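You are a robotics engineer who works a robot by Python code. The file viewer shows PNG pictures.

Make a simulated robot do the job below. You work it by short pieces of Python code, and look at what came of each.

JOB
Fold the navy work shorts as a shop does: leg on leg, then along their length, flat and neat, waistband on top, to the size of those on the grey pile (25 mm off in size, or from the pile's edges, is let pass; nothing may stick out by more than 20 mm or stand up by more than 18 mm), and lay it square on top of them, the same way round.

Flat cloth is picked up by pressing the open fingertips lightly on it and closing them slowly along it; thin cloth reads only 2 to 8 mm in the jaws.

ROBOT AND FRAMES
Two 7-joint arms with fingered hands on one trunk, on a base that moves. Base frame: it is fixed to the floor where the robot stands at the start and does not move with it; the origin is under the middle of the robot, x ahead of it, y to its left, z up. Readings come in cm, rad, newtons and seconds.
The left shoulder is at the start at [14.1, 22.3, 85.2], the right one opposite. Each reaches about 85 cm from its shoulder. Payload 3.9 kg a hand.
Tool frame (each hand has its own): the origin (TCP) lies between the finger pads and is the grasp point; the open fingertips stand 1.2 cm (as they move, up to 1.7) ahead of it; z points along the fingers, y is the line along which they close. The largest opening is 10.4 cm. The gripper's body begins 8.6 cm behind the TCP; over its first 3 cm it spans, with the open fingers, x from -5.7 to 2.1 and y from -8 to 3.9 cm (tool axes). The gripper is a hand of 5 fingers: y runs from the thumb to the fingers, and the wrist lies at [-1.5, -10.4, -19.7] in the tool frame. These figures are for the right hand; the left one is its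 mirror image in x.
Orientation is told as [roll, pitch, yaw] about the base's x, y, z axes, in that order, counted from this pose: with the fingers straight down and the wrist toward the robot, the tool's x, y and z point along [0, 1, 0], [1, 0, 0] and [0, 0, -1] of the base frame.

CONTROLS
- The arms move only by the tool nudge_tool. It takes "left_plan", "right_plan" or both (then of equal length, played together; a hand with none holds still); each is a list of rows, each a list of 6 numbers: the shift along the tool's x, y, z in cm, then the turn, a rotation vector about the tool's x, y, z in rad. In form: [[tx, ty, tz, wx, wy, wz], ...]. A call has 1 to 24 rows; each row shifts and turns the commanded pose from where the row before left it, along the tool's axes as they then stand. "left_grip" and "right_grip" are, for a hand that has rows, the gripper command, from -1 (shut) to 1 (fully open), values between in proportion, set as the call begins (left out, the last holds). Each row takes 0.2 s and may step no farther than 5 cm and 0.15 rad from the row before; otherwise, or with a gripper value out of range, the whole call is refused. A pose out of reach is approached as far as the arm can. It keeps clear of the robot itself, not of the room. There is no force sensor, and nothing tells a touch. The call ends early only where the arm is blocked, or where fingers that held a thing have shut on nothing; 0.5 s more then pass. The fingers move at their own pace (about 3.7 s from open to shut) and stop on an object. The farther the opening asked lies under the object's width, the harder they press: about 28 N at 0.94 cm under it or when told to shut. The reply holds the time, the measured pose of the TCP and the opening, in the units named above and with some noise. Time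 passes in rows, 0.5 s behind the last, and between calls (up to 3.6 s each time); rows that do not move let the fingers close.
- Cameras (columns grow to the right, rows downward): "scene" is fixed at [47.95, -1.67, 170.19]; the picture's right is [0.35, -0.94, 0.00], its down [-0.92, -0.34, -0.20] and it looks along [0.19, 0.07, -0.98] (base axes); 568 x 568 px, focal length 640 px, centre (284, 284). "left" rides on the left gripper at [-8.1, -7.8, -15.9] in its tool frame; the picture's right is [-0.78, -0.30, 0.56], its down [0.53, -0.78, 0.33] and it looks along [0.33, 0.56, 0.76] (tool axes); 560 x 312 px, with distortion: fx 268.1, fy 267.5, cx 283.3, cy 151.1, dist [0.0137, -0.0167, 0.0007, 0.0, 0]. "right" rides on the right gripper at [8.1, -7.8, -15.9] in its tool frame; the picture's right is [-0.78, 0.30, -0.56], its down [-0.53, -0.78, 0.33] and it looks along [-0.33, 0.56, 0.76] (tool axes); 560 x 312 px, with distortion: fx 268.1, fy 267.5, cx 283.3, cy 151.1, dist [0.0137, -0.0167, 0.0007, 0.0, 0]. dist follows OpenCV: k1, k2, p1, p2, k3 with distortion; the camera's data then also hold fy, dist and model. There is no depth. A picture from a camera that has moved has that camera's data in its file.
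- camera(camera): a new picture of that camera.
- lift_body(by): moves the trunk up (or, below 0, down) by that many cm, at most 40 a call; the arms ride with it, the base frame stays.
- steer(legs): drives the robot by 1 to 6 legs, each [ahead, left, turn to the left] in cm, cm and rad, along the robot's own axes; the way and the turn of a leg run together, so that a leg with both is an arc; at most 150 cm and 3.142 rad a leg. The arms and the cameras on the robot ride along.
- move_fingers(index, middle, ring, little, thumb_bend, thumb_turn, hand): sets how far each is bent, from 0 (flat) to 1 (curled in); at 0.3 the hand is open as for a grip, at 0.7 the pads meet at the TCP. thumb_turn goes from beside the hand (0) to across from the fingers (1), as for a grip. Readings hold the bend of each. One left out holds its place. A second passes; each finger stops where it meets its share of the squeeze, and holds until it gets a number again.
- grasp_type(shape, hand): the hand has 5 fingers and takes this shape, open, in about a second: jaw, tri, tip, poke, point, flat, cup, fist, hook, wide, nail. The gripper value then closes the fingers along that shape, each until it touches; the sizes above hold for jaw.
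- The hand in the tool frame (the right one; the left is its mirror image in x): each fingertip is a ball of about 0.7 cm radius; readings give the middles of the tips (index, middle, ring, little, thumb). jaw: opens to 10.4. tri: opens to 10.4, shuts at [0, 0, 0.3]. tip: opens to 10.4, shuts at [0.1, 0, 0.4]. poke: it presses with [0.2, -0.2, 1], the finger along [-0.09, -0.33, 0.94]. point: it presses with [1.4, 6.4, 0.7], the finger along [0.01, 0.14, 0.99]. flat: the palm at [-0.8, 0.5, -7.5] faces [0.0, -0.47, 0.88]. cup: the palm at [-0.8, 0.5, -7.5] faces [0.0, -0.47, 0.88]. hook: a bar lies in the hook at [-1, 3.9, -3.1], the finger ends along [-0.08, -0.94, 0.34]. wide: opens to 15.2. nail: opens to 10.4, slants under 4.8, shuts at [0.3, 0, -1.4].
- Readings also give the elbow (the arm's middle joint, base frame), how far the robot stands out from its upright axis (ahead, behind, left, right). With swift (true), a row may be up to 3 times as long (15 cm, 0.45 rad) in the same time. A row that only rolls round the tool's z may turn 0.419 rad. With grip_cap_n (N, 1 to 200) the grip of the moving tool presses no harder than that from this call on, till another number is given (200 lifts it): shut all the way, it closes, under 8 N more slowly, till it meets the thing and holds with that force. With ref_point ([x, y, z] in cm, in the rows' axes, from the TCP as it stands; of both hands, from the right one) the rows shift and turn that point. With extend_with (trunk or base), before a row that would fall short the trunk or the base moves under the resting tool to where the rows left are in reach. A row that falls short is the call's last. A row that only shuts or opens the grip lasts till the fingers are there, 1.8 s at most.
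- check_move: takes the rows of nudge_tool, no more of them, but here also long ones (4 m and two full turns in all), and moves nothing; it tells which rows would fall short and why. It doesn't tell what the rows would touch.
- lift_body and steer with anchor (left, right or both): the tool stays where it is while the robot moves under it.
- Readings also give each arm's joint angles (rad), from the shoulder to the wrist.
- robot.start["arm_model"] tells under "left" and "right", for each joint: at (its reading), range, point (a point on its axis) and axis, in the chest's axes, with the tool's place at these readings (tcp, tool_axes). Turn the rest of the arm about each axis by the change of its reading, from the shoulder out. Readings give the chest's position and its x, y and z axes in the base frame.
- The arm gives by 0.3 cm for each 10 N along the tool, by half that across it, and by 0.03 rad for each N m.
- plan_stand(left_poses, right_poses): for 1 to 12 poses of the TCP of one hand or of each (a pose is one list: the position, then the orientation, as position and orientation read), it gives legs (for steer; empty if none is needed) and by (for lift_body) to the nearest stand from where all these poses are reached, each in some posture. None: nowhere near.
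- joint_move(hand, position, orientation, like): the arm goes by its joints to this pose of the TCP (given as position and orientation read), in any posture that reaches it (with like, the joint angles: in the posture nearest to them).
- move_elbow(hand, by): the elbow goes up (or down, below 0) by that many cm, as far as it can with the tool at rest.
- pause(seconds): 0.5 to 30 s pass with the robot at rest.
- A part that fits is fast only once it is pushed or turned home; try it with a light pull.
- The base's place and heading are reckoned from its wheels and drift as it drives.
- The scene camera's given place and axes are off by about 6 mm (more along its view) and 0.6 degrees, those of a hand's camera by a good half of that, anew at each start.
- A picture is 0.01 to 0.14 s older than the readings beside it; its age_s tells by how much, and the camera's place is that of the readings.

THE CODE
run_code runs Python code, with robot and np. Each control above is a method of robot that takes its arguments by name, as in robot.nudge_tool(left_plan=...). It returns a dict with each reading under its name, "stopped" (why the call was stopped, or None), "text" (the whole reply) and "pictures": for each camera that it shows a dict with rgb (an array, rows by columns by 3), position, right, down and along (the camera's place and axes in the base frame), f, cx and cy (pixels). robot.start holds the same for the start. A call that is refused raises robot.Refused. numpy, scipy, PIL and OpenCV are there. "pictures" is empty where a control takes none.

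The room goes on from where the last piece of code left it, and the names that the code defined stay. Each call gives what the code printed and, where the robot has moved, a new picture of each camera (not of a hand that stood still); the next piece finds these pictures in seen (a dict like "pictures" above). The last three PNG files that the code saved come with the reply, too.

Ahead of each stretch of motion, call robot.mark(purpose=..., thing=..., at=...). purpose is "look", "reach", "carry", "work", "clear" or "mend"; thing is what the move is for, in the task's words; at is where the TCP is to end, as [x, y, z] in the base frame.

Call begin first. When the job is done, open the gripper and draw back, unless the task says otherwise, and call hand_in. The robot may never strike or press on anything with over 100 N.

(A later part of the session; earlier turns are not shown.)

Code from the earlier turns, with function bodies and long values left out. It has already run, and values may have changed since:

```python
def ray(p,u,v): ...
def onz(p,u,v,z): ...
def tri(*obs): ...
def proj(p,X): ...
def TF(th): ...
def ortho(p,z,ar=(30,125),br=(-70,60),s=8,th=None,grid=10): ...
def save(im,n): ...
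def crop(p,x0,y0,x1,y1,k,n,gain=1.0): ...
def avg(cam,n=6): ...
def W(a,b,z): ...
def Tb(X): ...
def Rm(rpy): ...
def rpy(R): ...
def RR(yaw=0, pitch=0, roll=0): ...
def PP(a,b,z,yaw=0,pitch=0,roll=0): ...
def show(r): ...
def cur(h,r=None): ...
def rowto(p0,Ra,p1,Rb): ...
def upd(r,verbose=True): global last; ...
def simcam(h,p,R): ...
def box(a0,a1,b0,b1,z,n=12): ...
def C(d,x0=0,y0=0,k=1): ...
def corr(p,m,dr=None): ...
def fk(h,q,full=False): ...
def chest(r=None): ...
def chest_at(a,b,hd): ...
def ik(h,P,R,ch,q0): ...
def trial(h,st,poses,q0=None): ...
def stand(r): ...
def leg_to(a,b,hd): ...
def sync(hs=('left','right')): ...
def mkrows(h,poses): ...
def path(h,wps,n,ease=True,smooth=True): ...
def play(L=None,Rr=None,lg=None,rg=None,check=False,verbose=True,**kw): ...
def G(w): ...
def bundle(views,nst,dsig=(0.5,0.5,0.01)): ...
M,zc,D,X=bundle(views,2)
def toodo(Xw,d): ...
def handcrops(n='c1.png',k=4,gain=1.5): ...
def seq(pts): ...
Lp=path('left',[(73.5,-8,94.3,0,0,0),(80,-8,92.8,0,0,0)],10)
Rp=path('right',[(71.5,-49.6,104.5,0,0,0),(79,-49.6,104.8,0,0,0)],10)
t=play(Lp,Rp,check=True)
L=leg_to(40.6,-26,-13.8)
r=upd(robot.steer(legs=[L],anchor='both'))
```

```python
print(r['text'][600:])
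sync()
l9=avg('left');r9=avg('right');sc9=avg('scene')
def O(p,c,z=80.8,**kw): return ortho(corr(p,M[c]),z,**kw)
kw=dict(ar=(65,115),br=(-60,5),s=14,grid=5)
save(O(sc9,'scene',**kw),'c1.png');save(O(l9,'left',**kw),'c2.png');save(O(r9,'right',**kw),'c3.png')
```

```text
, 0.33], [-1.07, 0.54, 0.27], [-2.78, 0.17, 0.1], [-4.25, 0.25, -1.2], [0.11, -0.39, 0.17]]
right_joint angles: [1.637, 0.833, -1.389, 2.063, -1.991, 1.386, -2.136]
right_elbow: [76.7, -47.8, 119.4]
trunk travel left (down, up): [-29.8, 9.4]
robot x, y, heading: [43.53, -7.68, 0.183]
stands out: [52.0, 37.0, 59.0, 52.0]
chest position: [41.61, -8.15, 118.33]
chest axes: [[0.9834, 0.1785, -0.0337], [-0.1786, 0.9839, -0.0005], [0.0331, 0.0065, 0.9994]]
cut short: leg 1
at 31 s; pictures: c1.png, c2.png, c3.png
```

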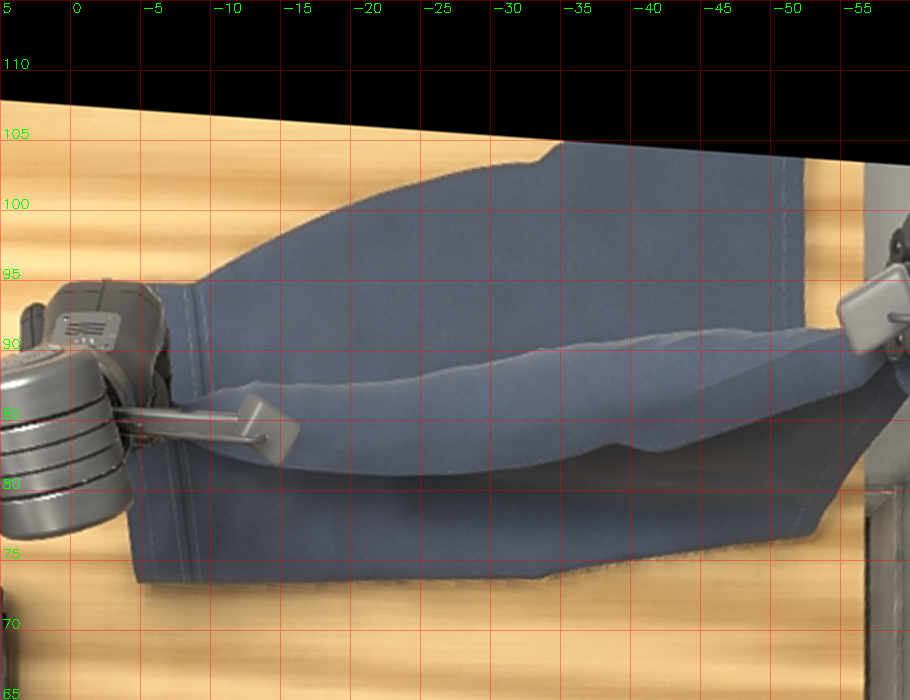

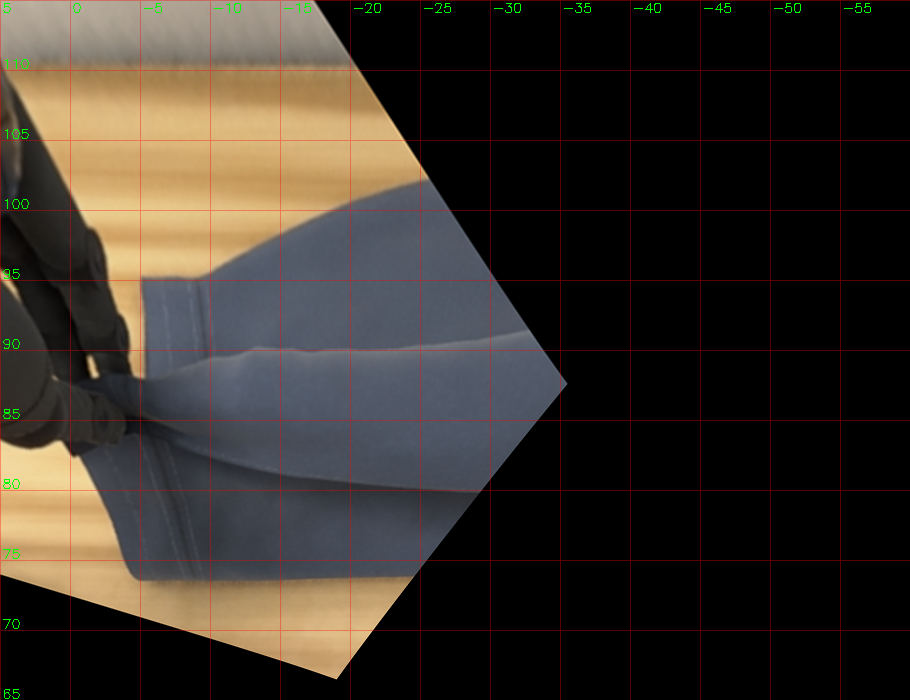

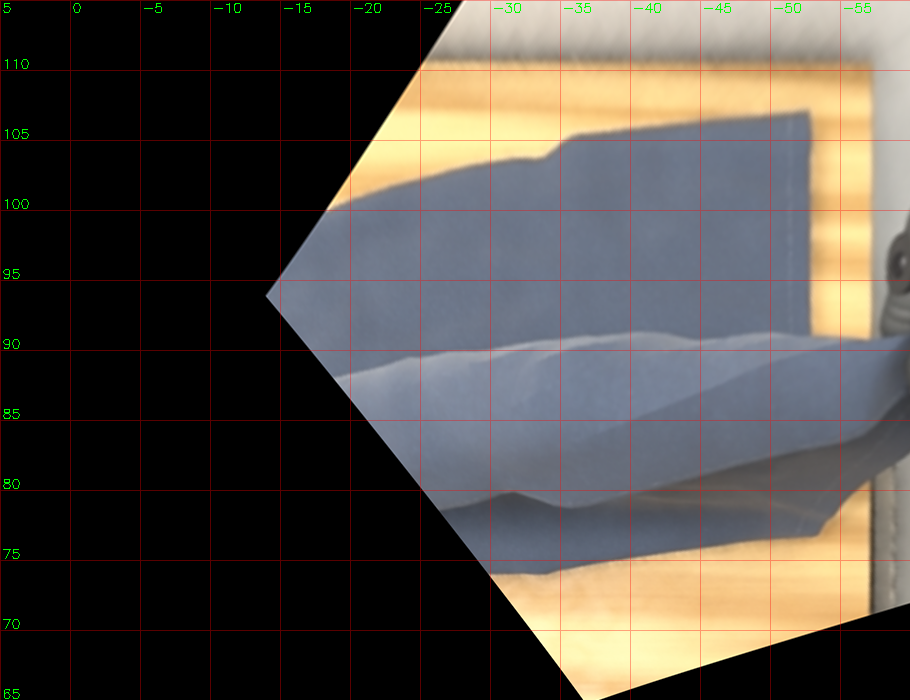

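```python
L=leg_to(40.6,-25.0,-13.7);L[2]=0.0;print(L)
robot.mark(purpose='work',thing='navy work shorts: fold leg on leg',at=[float(x) for x in W(102,-49.8,83.2)])
r=upd(robot.steer(legs=[L]));print(r['text'][-60:])
sync()
Lp=path('left',[(87.5,-7.9,87.5,0,5,0),(89.8,-7.9,83.3,0,15,0)],12);Rp=path('right',[(95,-49.7,92.5,0,3,0),(101.6,-49.8,83.5,0,8,0)],12)
t=play(Lp,Rp,check=True)
if 'every row is in reach' in t:
    r=play(Lp,Rp)
    l10=avg('left');r10=avg('right');sc10=avg('scene')
    save(O(sc10,'scene',**kw),'c1.png');save(O(l10,'left',**kw),'c2.png');save(O(r10,'right',**kw),'c3.png')
```

```text
[3.951308292350934, 0.7724529393739751, 0.0]
left abz [83.87 -8.15 92.87] roll/pitch/yaw [-0.11  0.29 -0.26] w 0.21 q [1.004, 1.225, -1.141, 2.416, 0.707, -1.496, 1.386] elbow [ 65.74  22.69 111.7 ]
right abz [ 82.78 -49.66 104.86] roll/pitch/yaw [ 0.    0.29 -0.03] w 0.0 q [1.637, 0.833, -1.391, 2.061, -1.991, 1.386, -2.136] elbow [ 54.42 -75.14 119.4 ]
t 32.5 base [ 40.68 -25.01] -13.8 chest [ 38.79 -24.65 118.33] [0.034, 0.0069, 0.9994] travel [-29.8, 9.4] out [52.0, 37.0, 59.0, 52.0] stopped None
.0347], [-0.1785, 0.9839, -0.0007], [0.034, 0.0069, 0.9994]]
max step [(np.float64(1.2), np.float64(0.037)), (np.float64(3.03), np.float64(0.02))]
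every row is in reach
left fingertips at the last pose, as now bent (base frame): [[86.5, 29.5, 82.6], [85.5, 30.9, 82.6], [84.5, 32.3, 83.2], [84.4, 33.8, 84.3], [84.7, 29.3, 83.1]]
right fingertips at the last pose, as now bent (base frame): [[113.4, -2.8, 83.1], [113.9, -4.7, 83.2], [114.2, -6.3, 83.5], [115.2, -7.6, 84.7], [112.6, -4.0, 83.5]]
left abz [89.72 -7.91 83.34] roll/pitch/yaw [-0.   14.9  -0.03] w 0.21 q [0.951, 1.051, -1.183, 1.937, 0.864, -1.328, 1.133] elbow [ 68.66  19.19 108.  ]
right abz [101.52 -49.77  83.53] roll/pitch/yaw [ 0.11  7.79 -0.14] w 0.0 q [1.34, 0.272, -1.515, 0.915, -2.005, 0.942, -2.632] elbow [ 65.61 -61.42 110.  ]
t 35.6 base [ 40.66 -25.01] -13.8 chest [ 38.79 -24.59 118.33] [0.0339, 0.0073, 0.9994] travel [-29.8, 9.4] out [71.0, 37.0, 57.0, 36.0] stopped None
left meas-cmd [-0.08 -0.01  0.04] rot [-0.   -0.1  -0.03] w 0.21 bend [0.65, 0.68, 0.7, 0.7, 0.7, 1.0] tips [[-0.57, 1.39, 0.43], [1.16, 0.96, 0.35], [2.83, 0.64, 0.04], [4.11, 0.81, -1.25], [-0.14, -0.4, 0.28]]
right meas-cmd [-0.08  0.03  0.03] rot [ 0.11 -0.21 -0.16] w 0.0 bend [0.69, 0.71, 0.71, 0.71, 0.73, 1.0] tips [[0.84, 0.82, 0.33], [-1.07, 0.54, 0.27], [-2.78, 0.17, 0.1], [-4.25, 0.25, -1.2], [0.11, -0.39, 0.17]]
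at 36 s; pictures: scene, right, left, c1.png, c2.png, c3.png
```

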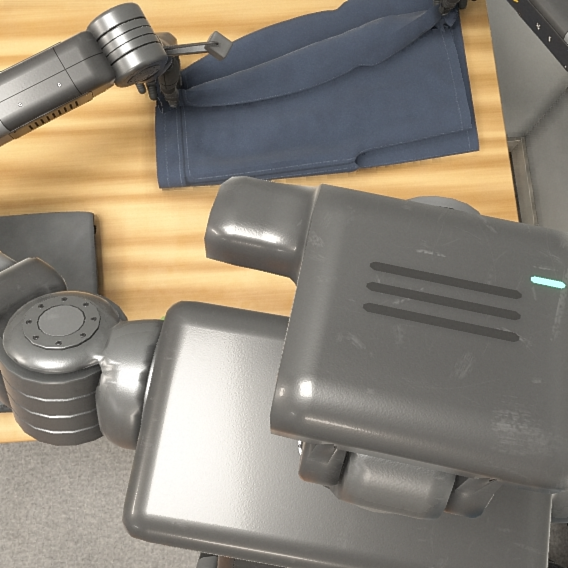

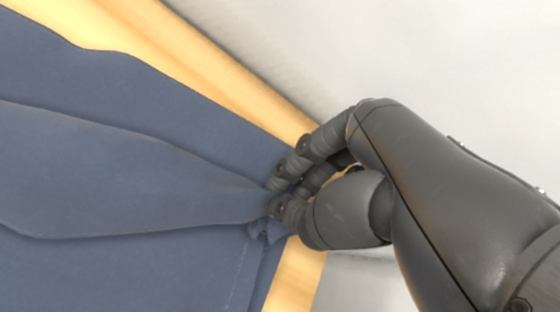

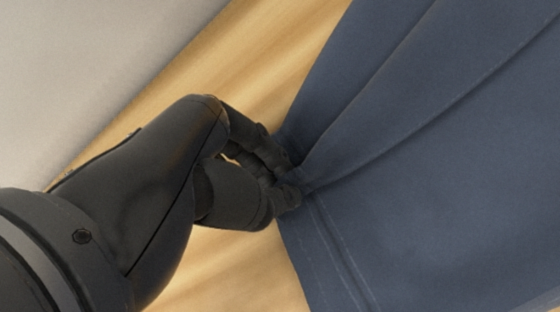

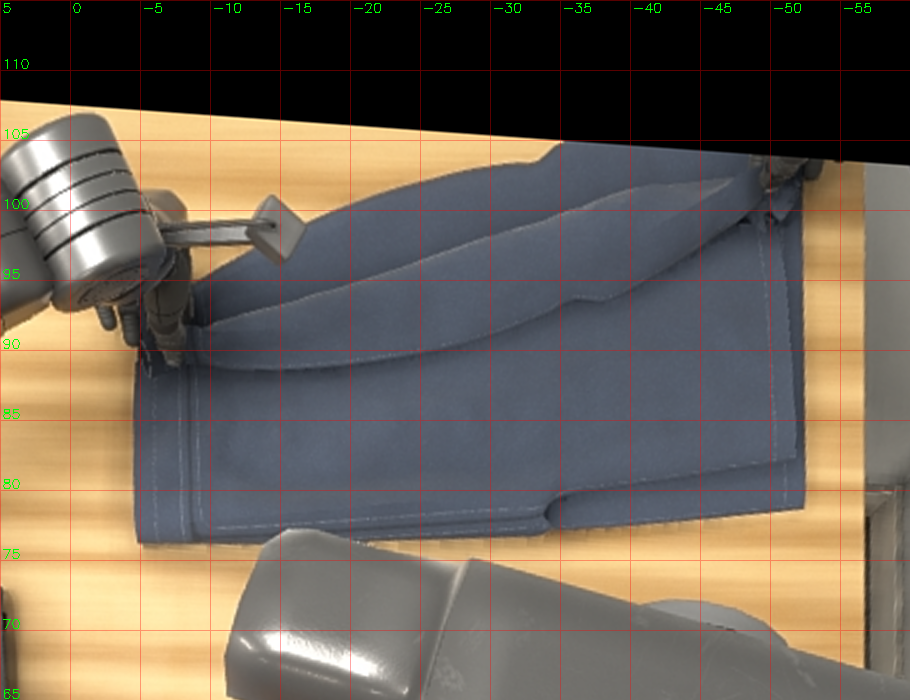

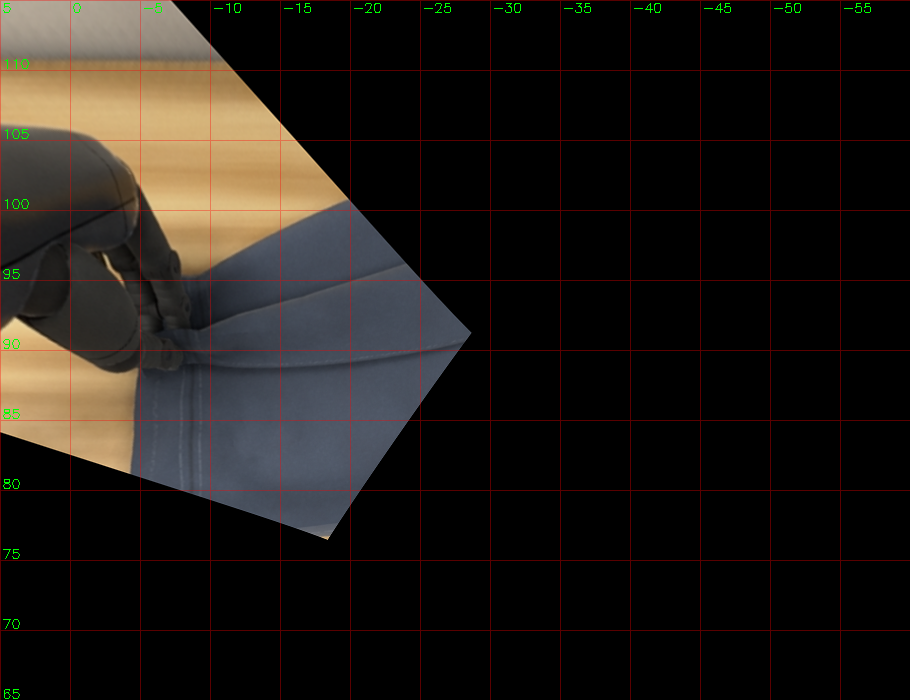

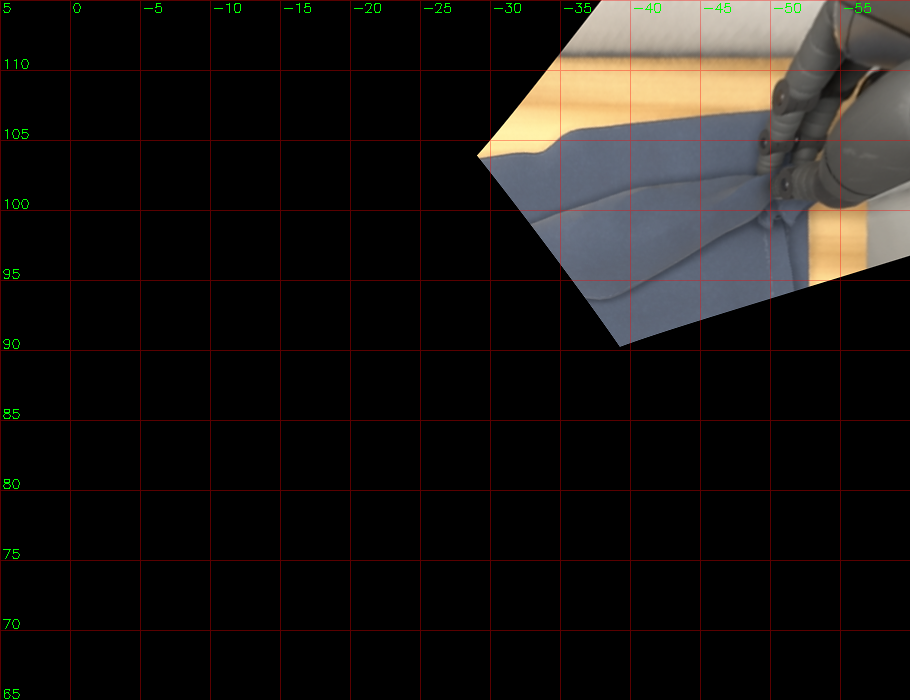

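```python
Lp=path('left',[(85,-8,88.3,0,20,0),(78.5,-8,93,0,25,0)],12);Rp=path('right',[(91,-49.8,95,0,8,0),(77.5,-49.8,105.3,0,8,0)],12)
t=play(Lp,Rp,check=True)
if 'every row is in reach' in t:
    robot.mark(purpose='mend',thing='navy work shorts: fold leg on leg',at=[float(x) for x in W(77.5,-49.8,105.3)])
    r=play(Lp,Rp)
    l10=avg('left');r10=avg('right');sc10=avg('scene')
    save(O(sc10,'scene',**kw),'c1.png');save(O(l10,'left',**kw),'c2.png');save(O(r10,'right',**kw),'c3.png')
```

```text
max step [(np.float64(1.58), np.float64(0.019)), (np.float64(3.44), np.float64(0.0))]
every row is in reach
left fingertips at the last pose, as now bent (base frame): [[76.1, 24.7, 92.0], [75.1, 26.1, 92.2], [74.2, 27.6, 92.7], [74.2, 29.2, 93.7], [74.5, 24.4, 92.9]]
right fingertips at the last pose, as now bent (base frame): [[91.4, -12.7, 104.8], [91.9, -14.6, 105.0], [92.2, -16.2, 105.2], [93.2, -17.5, 106.5], [90.6, -13.8, 105.2]]
left abz [78.35 -7.97 93.03] roll/pitch/yaw [ 0.23 24.81  0.14] w 0.21 q [1.091, 1.189, -1.094, 2.3, 1.22, -1.634, 1.283] elbow [ 67.12  21.85 112.1 ]
right abz [ 77.45 -49.77 105.29] roll/pitch/yaw [ 0.11  7.68 -0.26] w 0.0 q [1.672, 0.878, -1.361, 2.143, -1.829, 1.499, -2.121] elbow [ 53.07 -75.96 120.09]
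t 38.6 base [ 40.66 -25.01] -13.8 chest [ 38.71 -24.64 118.23] [0.0339, 0.0067, 0.9994] travel [-29.8, 9.4] out [47.0, 37.0, 59.0, 53.0] stopped None
left meas-cmd [-0.15  0.03  0.03] rot [ 0.21 -0.19  0.05] w 0.21 bend [0.65, 0.68, 0.7, 0.7, 0.7, 1.0] tips [[-0.57, 1.39, 0.43], [1.16, 0.96, 0.35], [2.83, 0.64, 0.04], [4.11, 0.81, -1.25], [-0.14, -0.4, 0.28]]
right meas-cmd [-0.05  0.03 -0.01] rot [ 0.11 -0.32 -0.27] w 0.0 bend [0.69, 0.71, 0.71, 0.71, 0.73, 1.0] tips [[0.84, 0.82, 0.33], [-1.07, 0.54, 0.27], [-2.78, 0.17, 0.1], [-4.25, 0.25, -1.2], [0.11, -0.39, 0.17]]
at 40 s; pictures: scene, right, left, c1.png, c2.png, c3.png
```

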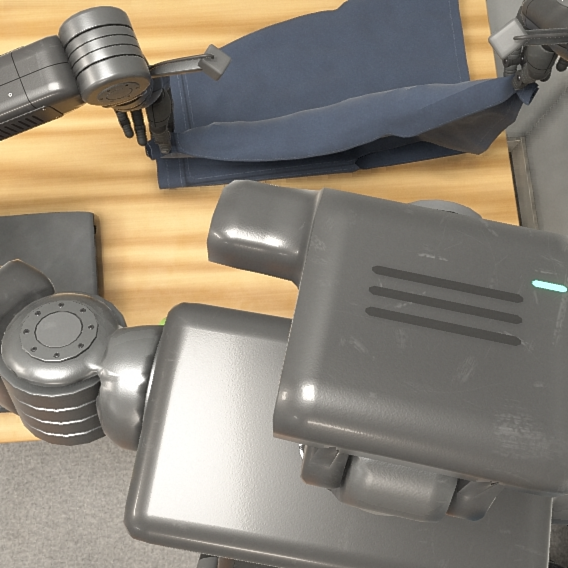

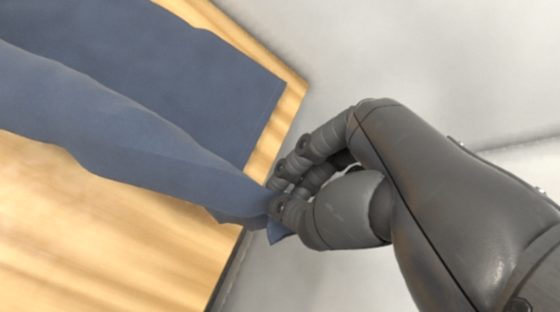

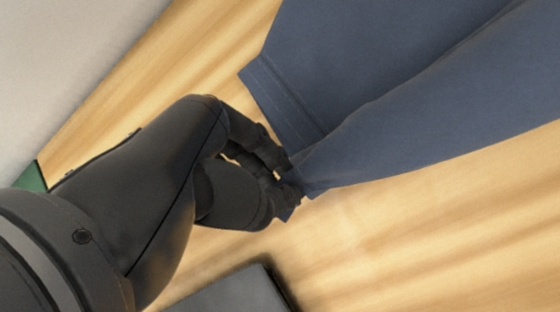

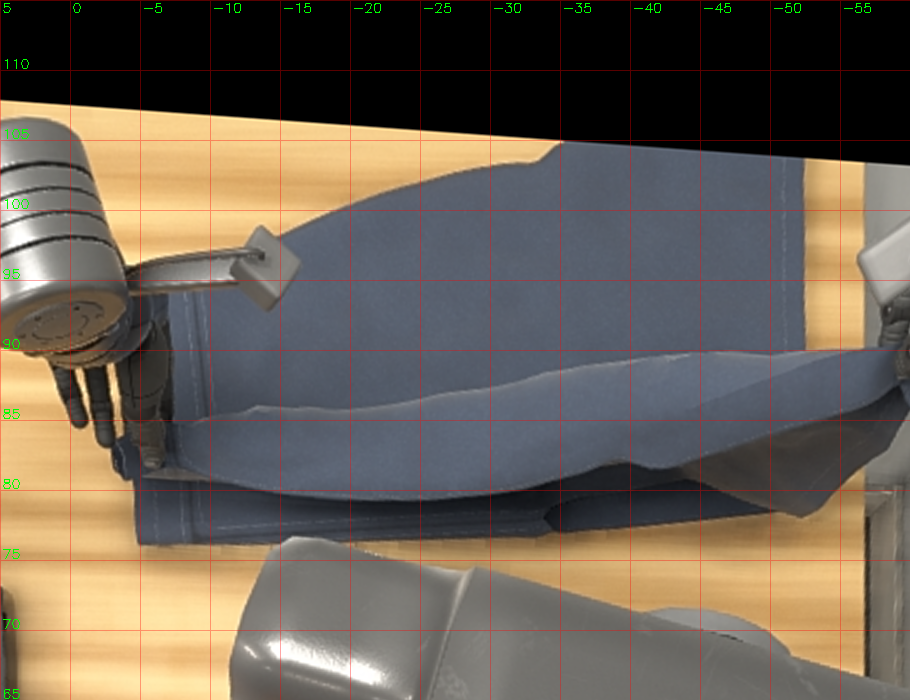

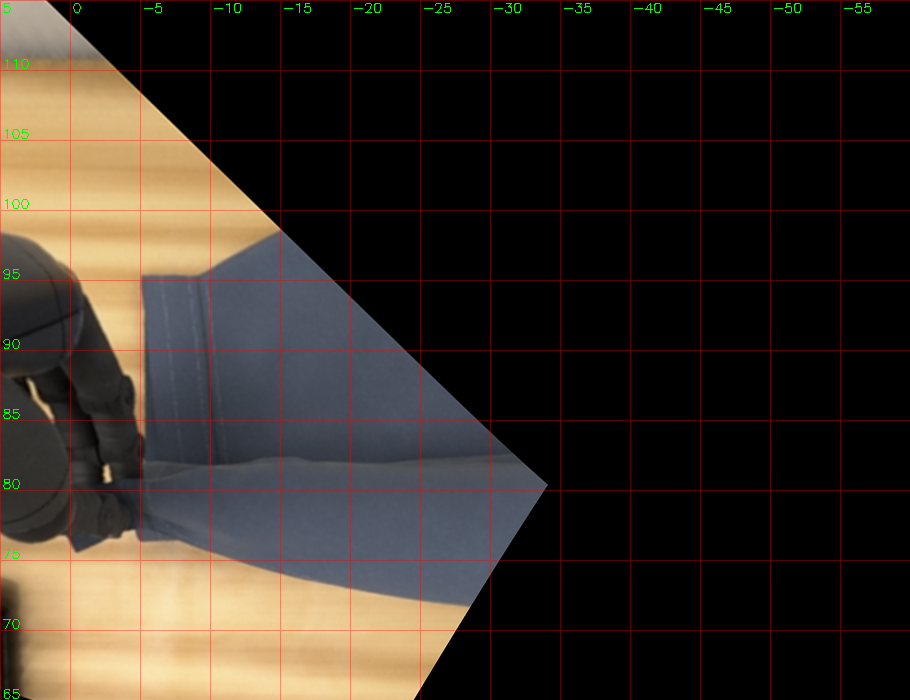

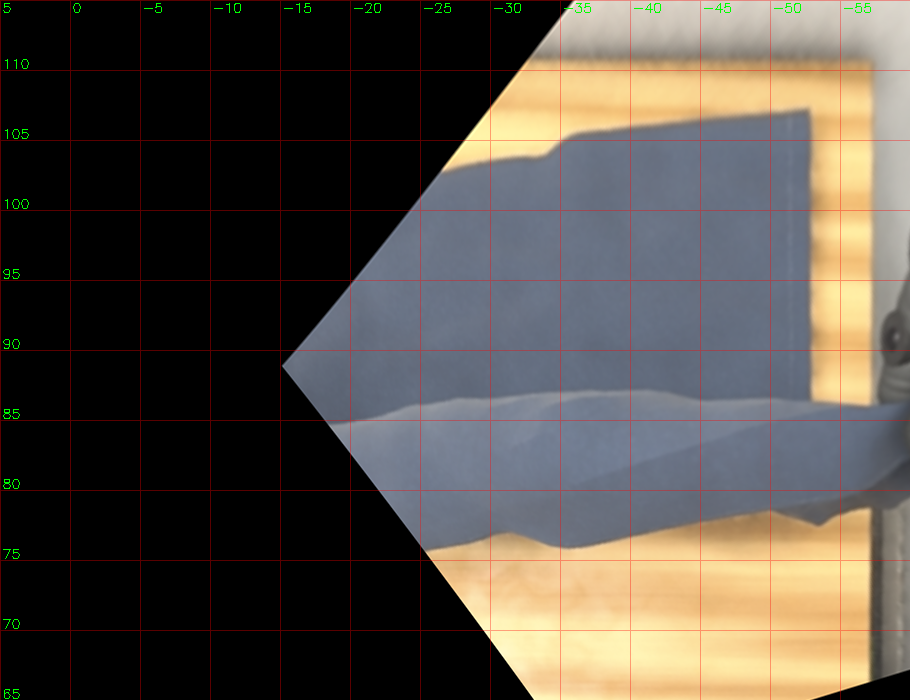

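```python
Lp=path('left',[(73.5,-8,96,0,25,0)],5);Rp=path('right',[(72.5,-49.9,107.7,0,8,0)],5)
t=play(Lp,Rp,check=True)
if 'every row is in reach' in t:
    robot.mark(purpose='mend',thing='navy work shorts: fold leg on leg',at=[float(x) for x in W(72.5,-49.9,107.7)])
    r=play(Lp,Rp)
    l10=avg('left');r10=avg('right');sc10=avg('scene')
    save(O(sc10,'scene',**kw),'c1.png');save(O(l10,'left',**kw),'c2.png');save(O(r10,'right',**kw),'c3.png')
```

```text
max step [(np.float64(1.48), np.float64(0.0)), (np.float64(1.41), np.float64(0.0))]
every row is in reach
left fingertips at the last pose, as now bent (base frame): [[71.5, 22.7, 95.0], [70.5, 24.1, 95.2], [69.6, 25.5, 95.7], [69.7, 27.1, 96.7], [69.9, 22.4, 95.9]]
right fingertips at the last pose, as now bent (base frame): [[86.8, -14.8, 107.2], [87.4, -16.7, 107.4], [87.7, -18.3, 107.6], [88.7, -19.6, 108.9], [86.1, -16.0, 107.6]]
left abz [73.38 -8.01 96.01] roll/pitch/yaw [ 0.23 24.81  0.14] w 0.21 q [1.129, 1.234, -1.038, 2.477, 1.325, -1.712, 1.408] elbow [ 66.28  22.67 113.4 ]
right abz [ 72.43 -49.86 107.72] roll/pitch/yaw [ 0.11  7.79 -0.14] w 0.0 q [1.728, 0.96, -1.295, 2.288, -1.723, 1.569, -2.059] elbow [ 50.57 -77.14 121.2 ]
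t 41.5 base [ 40.66 -25.01] -13.8 chest [ 38.63 -24.65 118.23] [0.0335, 0.0064, 0.9994] travel [-29.8, 9.4] out [43.0, 37.0, 60.0, 55.0] stopped None
left meas-cmd [-0.12 -0.01  0.01] rot [ 0.21 -0.19  0.05] w 0.21 bend [0.65, 0.68, 0.7, 0.7, 0.7, 1.0] tips [[-0.57, 1.39, 0.43], [1.16, 0.96, 0.35], [2.83, 0.64, 0.04], [4.11, 0.81, -1.25], [-0.14, -0.4, 0.28]]
right meas-cmd [-0.07  0.04  0.02] rot [ 0.11 -0.21 -0.16] w 0.0 bend [0.69, 0.71, 0.71, 0.71, 0.73, 1.0] tips [[0.84, 0.82, 0.33], [-1.07, 0.54, 0.27], [-2.78, 0.17, 0.1], [-4.25, 0.25, -1.2], [0.11, -0.39, 0.17]]
at 43 s; pictures: scene, right, left, c1.png, c2.png, c3.png
```

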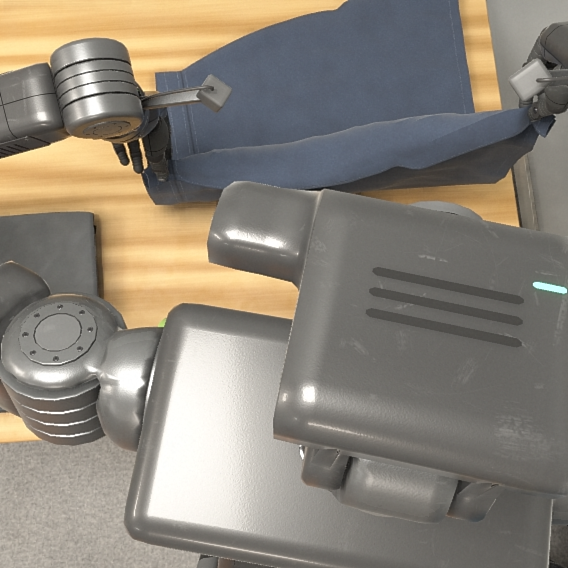

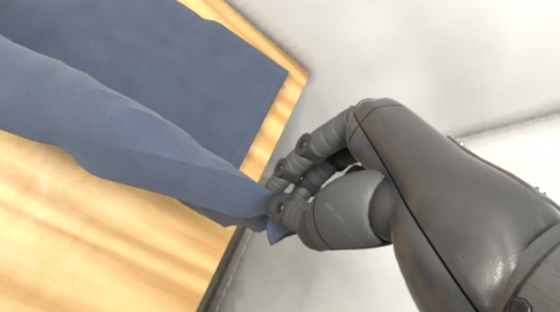

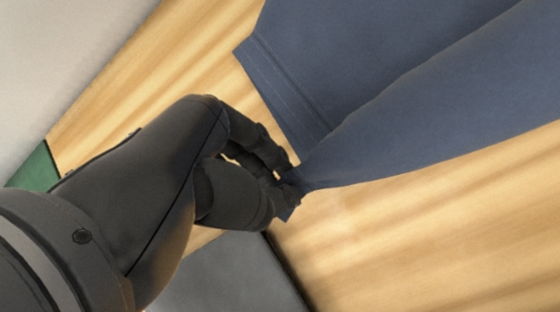

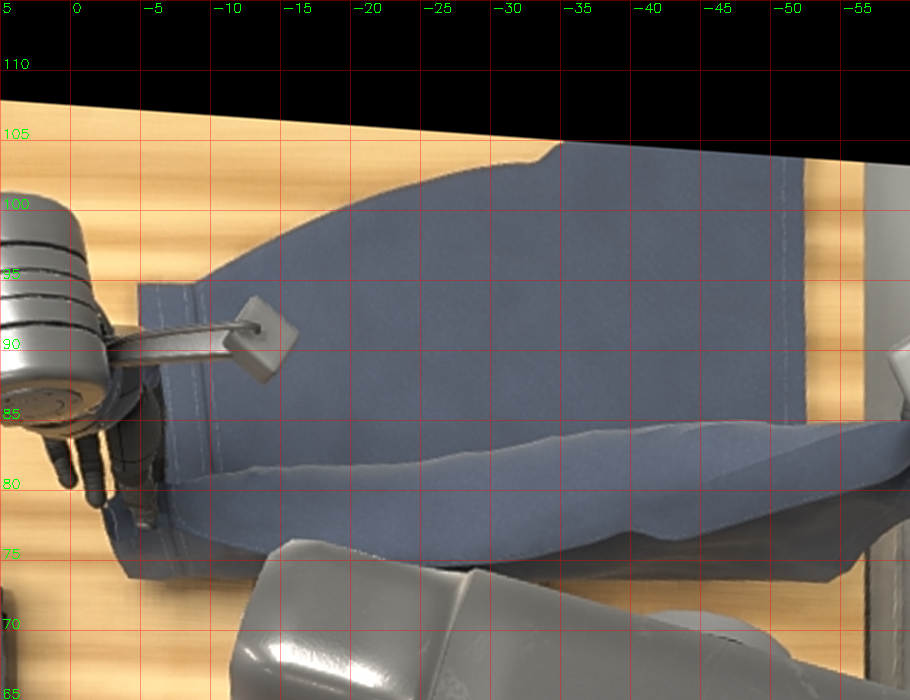

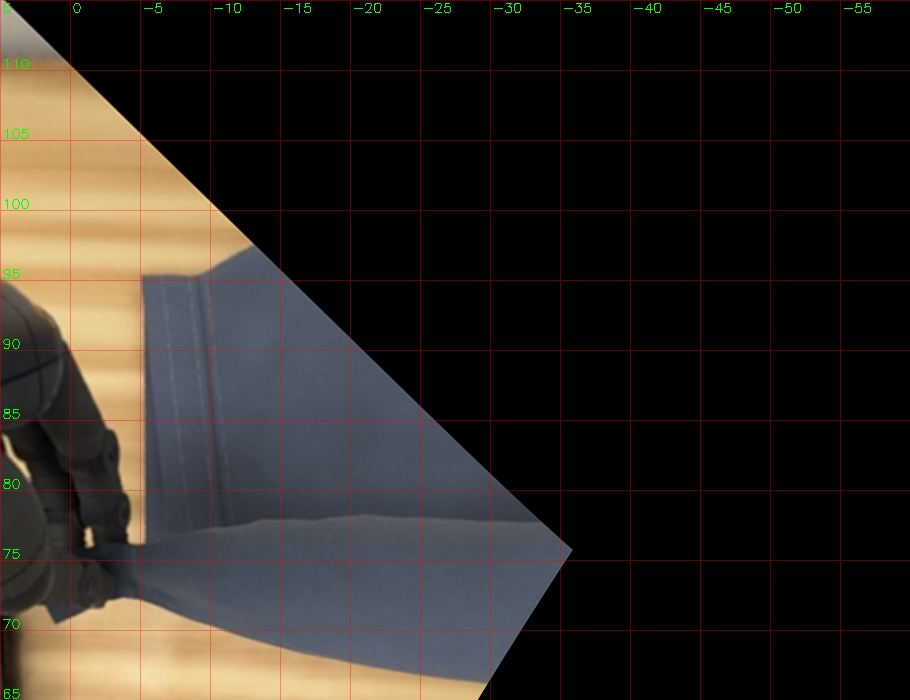

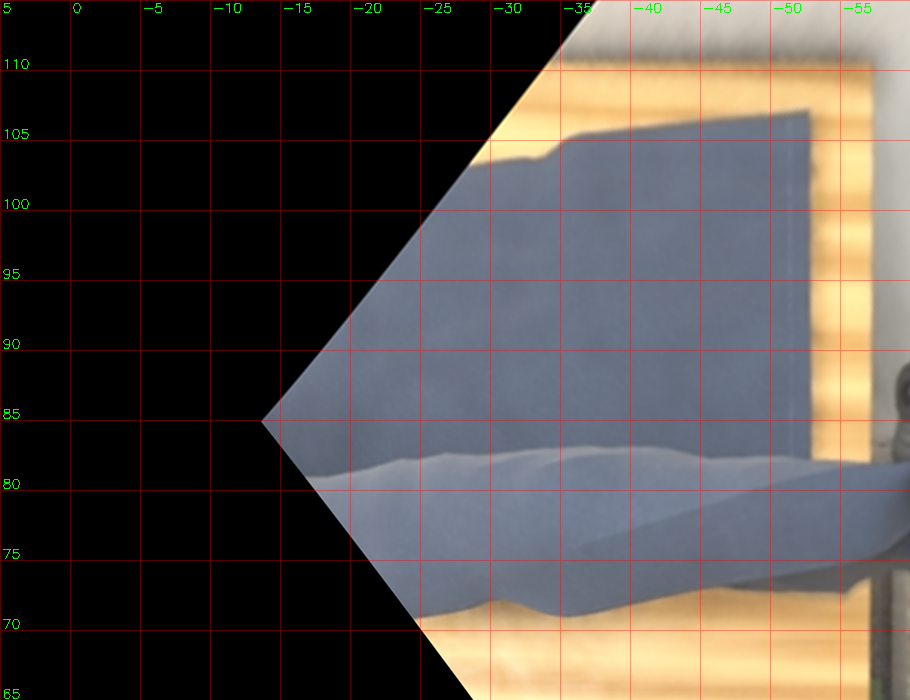

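```python
Lp=path('left',[(76.3,-8,93.8,0,25,0),(83,-8,87.3,0,23,0),(88.0,-8,83.4,0,20,0)],16);Rp=path('right',[(77.6,-49.9,104,0,8,0),(89,-49.9,92.3,0,8,0),(99.5,-50,83.6,0,8,0)],16)
t=play(Lp,Rp,check=True)
if 'every row is in reach' in t:
    robot.mark(purpose='work',thing='navy work shorts: fold leg on leg',at=[float(x) for x in W(99.5,-50,83.6)])
    r=play(Lp,Rp)
    l10=avg('left');r10=avg('right');sc10=avg('scene')
    save(O(sc10,'scene',**kw),'c1.png');crop(sc10,140,0,500,200,3.5,'c2.png',1.4);handcrops('c3.png')
```

```text
max step [(np.float64(1.54), np.float64(0.01)), (np.float64(2.92), np.float64(0.0))]
every row is in reach
left fingertips at the last pose, as now bent (base frame): [[84.8, 28.7, 82.5], [83.8, 30.1, 82.7], [82.9, 31.5, 83.2], [82.9, 33.0, 84.3], [83.2, 28.3, 83.3]]
right fingertips at the last pose, as now bent (base frame): [[111.6, -3.9, 83.2], [112.1, -5.7, 83.3], [112.4, -7.3, 83.6], [113.4, -8.6, 84.9], [110.8, -5.0, 83.6]]
left abz [88.02 -7.93 83.35] roll/pitch/yaw [ 0.17 20.    0.03] w 0.21 q [0.974, 1.049, -1.196, 1.932, 0.956, -1.374, 1.114] elbow [ 68.84  19.11 108.2 ]
right abz [ 99.5  -49.99  83.74] roll/pitch/yaw [ 0.11  7.79 -0.14] w 0.0 q [1.34, 0.351, -1.529, 1.066, -2.046, 0.967, -2.546] elbow [ 64.37 -63.71 110.1 ]
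t 47.0 base [ 40.66 -25.01] -13.8 chest [ 38.81 -24.61 118.31] [0.0342, 0.0072, 0.9994] travel [-29.8, 9.4] out [69.0, 37.0, 57.0, 38.0] stopped None
left meas-cmd [ 0.02  0.07 -0.05] rot [ 0.16 -0.   -0.03] w 0.21 bend [0.65, 0.68, 0.7, 0.7, 0.7, 1.0] tips [[-0.57, 1.39, 0.43], [1.16, 0.96, 0.35], [2.83, 0.64, 0.04], [4.11, 0.81, -1.25], [-0.14, -0.4, 0.28]]
right meas-cmd [-0.    0.01  0.14] rot [ 0.11 -0.21 -0.16] w 0.0 bend [0.69, 0.71, 0.71, 0.71, 0.73, 1.0] tips [[0.84, 0.82, 0.33], [-1.07, 0.54, 0.27], [-2.78, 0.17, 0.1], [-4.25, 0.25, -1.2], [0.11, -0.39, 0.17]]
at 47 s; pictures: scene, right, left, c1.png, c2.png, c3.png
```

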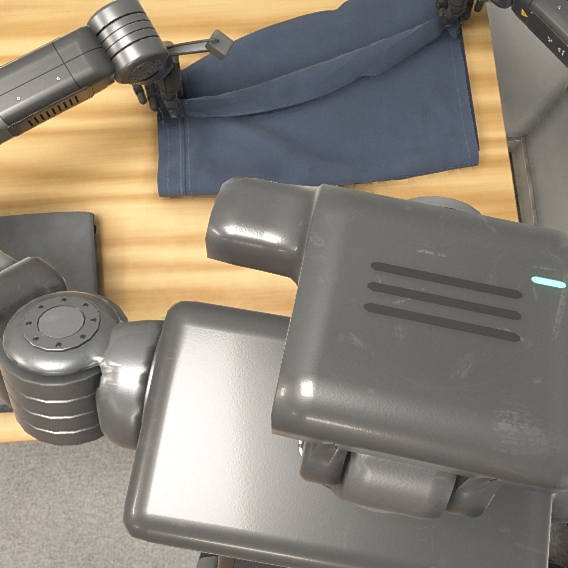

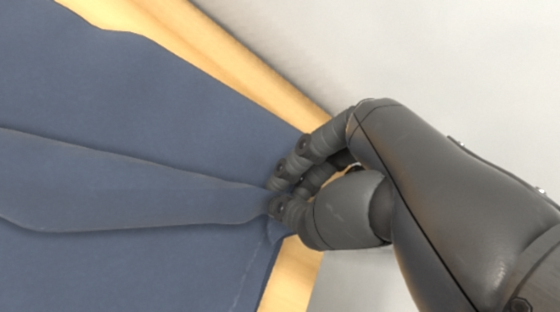

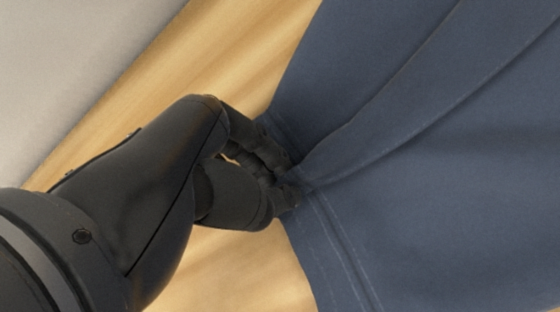

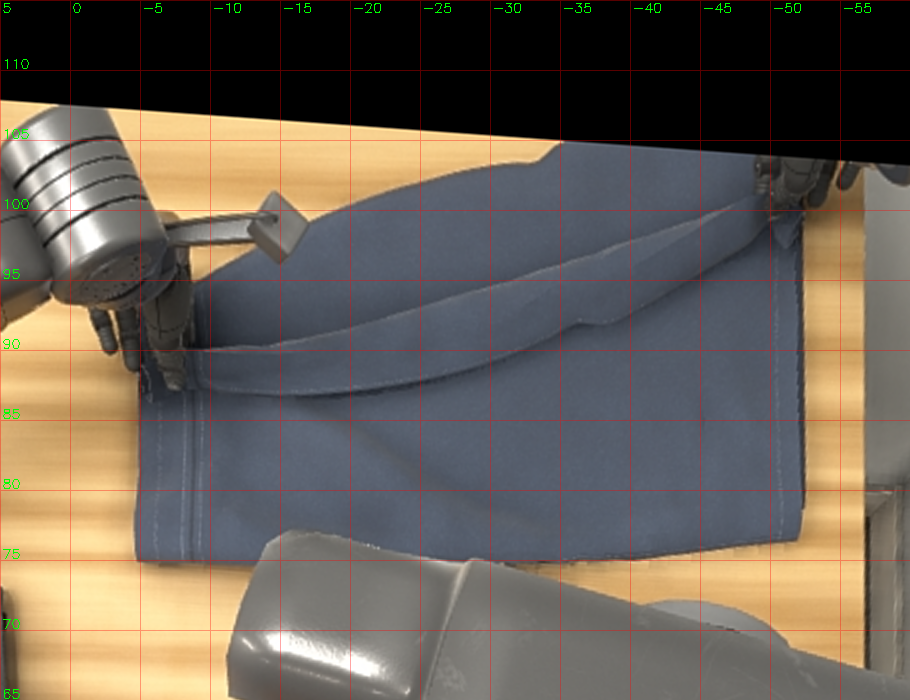

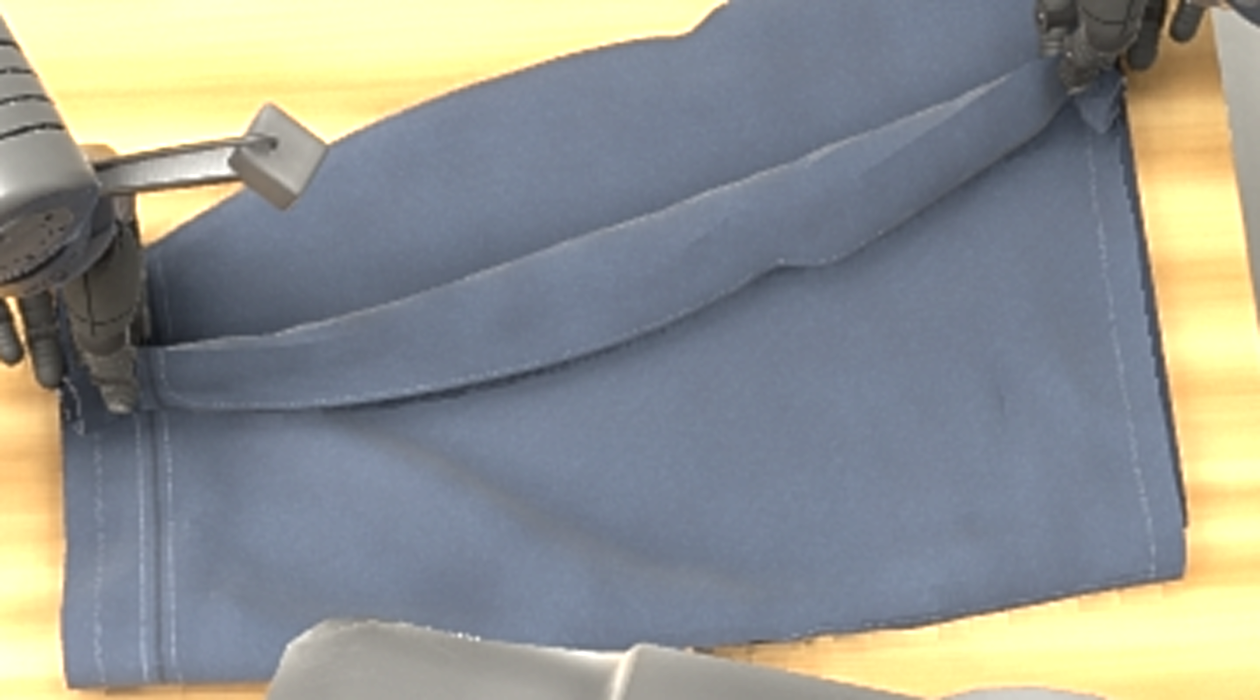

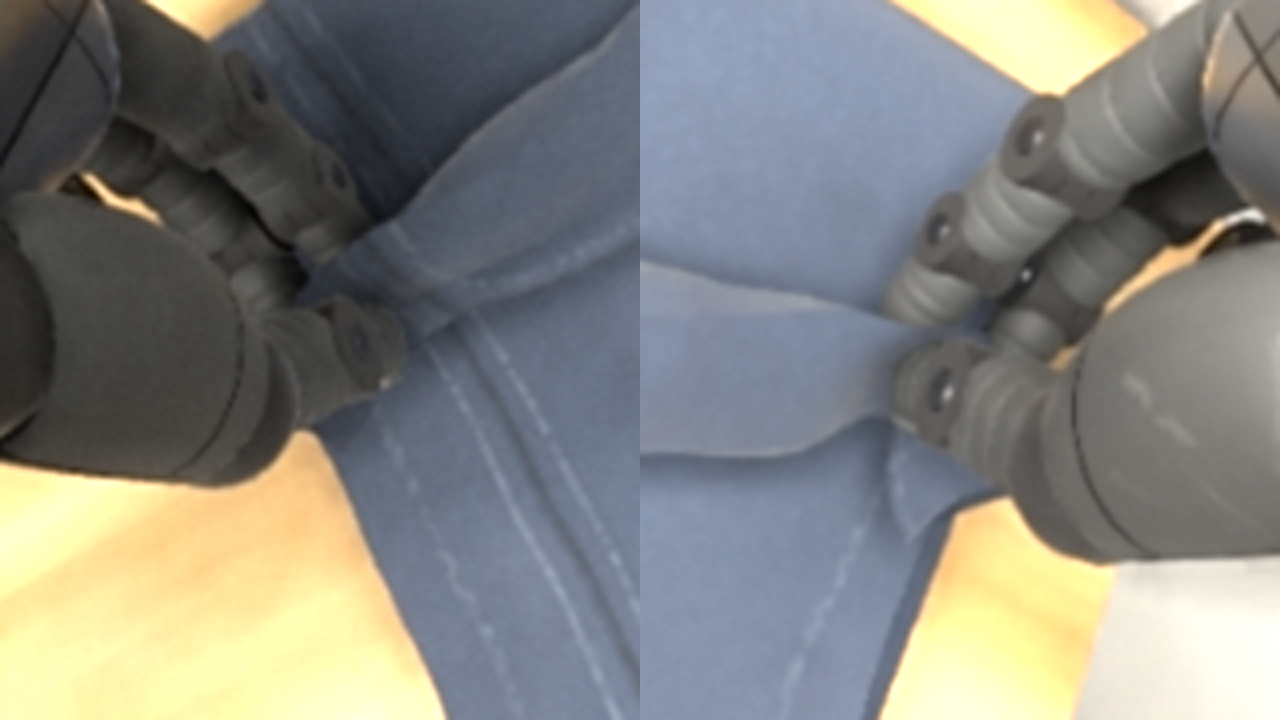

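```python
Lp=path('left',[(89.3,-8,83.2,0,22,0)],4);Rp=path('right',[(101.7,-50.3,83.3,0,10,0)],4)
t=play(Lp,Rp,check=True)
if 'every row is in reach' in t:
    robot.mark(purpose='work',thing='navy work shorts: fold leg on leg',at=[float(x) for x in W(101.7,-50.3,83.3)])
    r=play(Lp,Rp)
    l10=avg('left');r10=avg('right');sc10=avg('scene')
    save(O(sc10,'scene',**kw),'c1.png');crop(sc10,140,0,500,200,3.5,'c2.png',1.4)
```

```text
max step [(np.float64(0.4), np.float64(0.011)), (np.float64(0.68), np.float64(0.011))]
every row is in reach
left fingertips at the last pose, as now bent (base frame): [[86.0, 29.2, 82.3], [85.0, 30.6, 82.5], [84.1, 32.0, 83.0], [84.1, 33.6, 84.0], [84.3, 28.9, 83.1]]
right fingertips at the last pose, as now bent (base frame): [[113.7, -3.3, 82.9], [114.2, -5.1, 83.0], [114.5, -6.7, 83.3], [115.6, -8.0, 84.5], [112.9, -4.4, 83.3]]
left abz [89.34 -7.94 83.12] roll/pitch/yaw [ 0.17 22.12 -0.03] w 0.21 q [0.991, 1.014, -1.189, 1.85, 1.0, -1.381, 1.054] elbow [ 69.68  18.29 108.  ]
right abz [101.67 -50.24  83.45] roll/pitch/yaw [-0.11  9.8  -0.03] w 0.0 q [1.347, 0.244, -1.506, 0.843, -1.96, 0.967, -2.698] elbow [ 65.98 -60.6  110.1 ]
t 48.3 base [ 40.66 -25.01] -13.8 chest [ 38.83 -24.6  118.31] [0.0344, 0.0074, 0.9994] travel [-29.8, 9.4] out [71.0, 37.0, 57.0, 35.0] stopped None
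left meas-cmd [ 0.04  0.06 -0.08] rot [ 0.16  0.12 -0.09] w 0.21 bend [0.65, 0.68, 0.7, 0.7, 0.7, 1.0] tips [[-0.57, 1.39, 0.43], [1.16, 0.96, 0.35], [2.83, 0.64, 0.04], [4.11, 0.81, -1.25], [-0.14, -0.4, 0.28]]
right meas-cmd [-0.03  0.06  0.15] rot [-0.11 -0.2  -0.01] w 0.0 bend [0.69, 0.71, 0.71, 0.71, 0.73, 1.0] tips [[0.84, 0.82, 0.33], [-1.07, 0.54, 0.27], [-2.78, 0.17, 0.1], [-4.25, 0.25, -1.2], [0.11, -0.39, 0.17]]
at 48 s; pictures: scene, right, left, c1.png, c2.png
```

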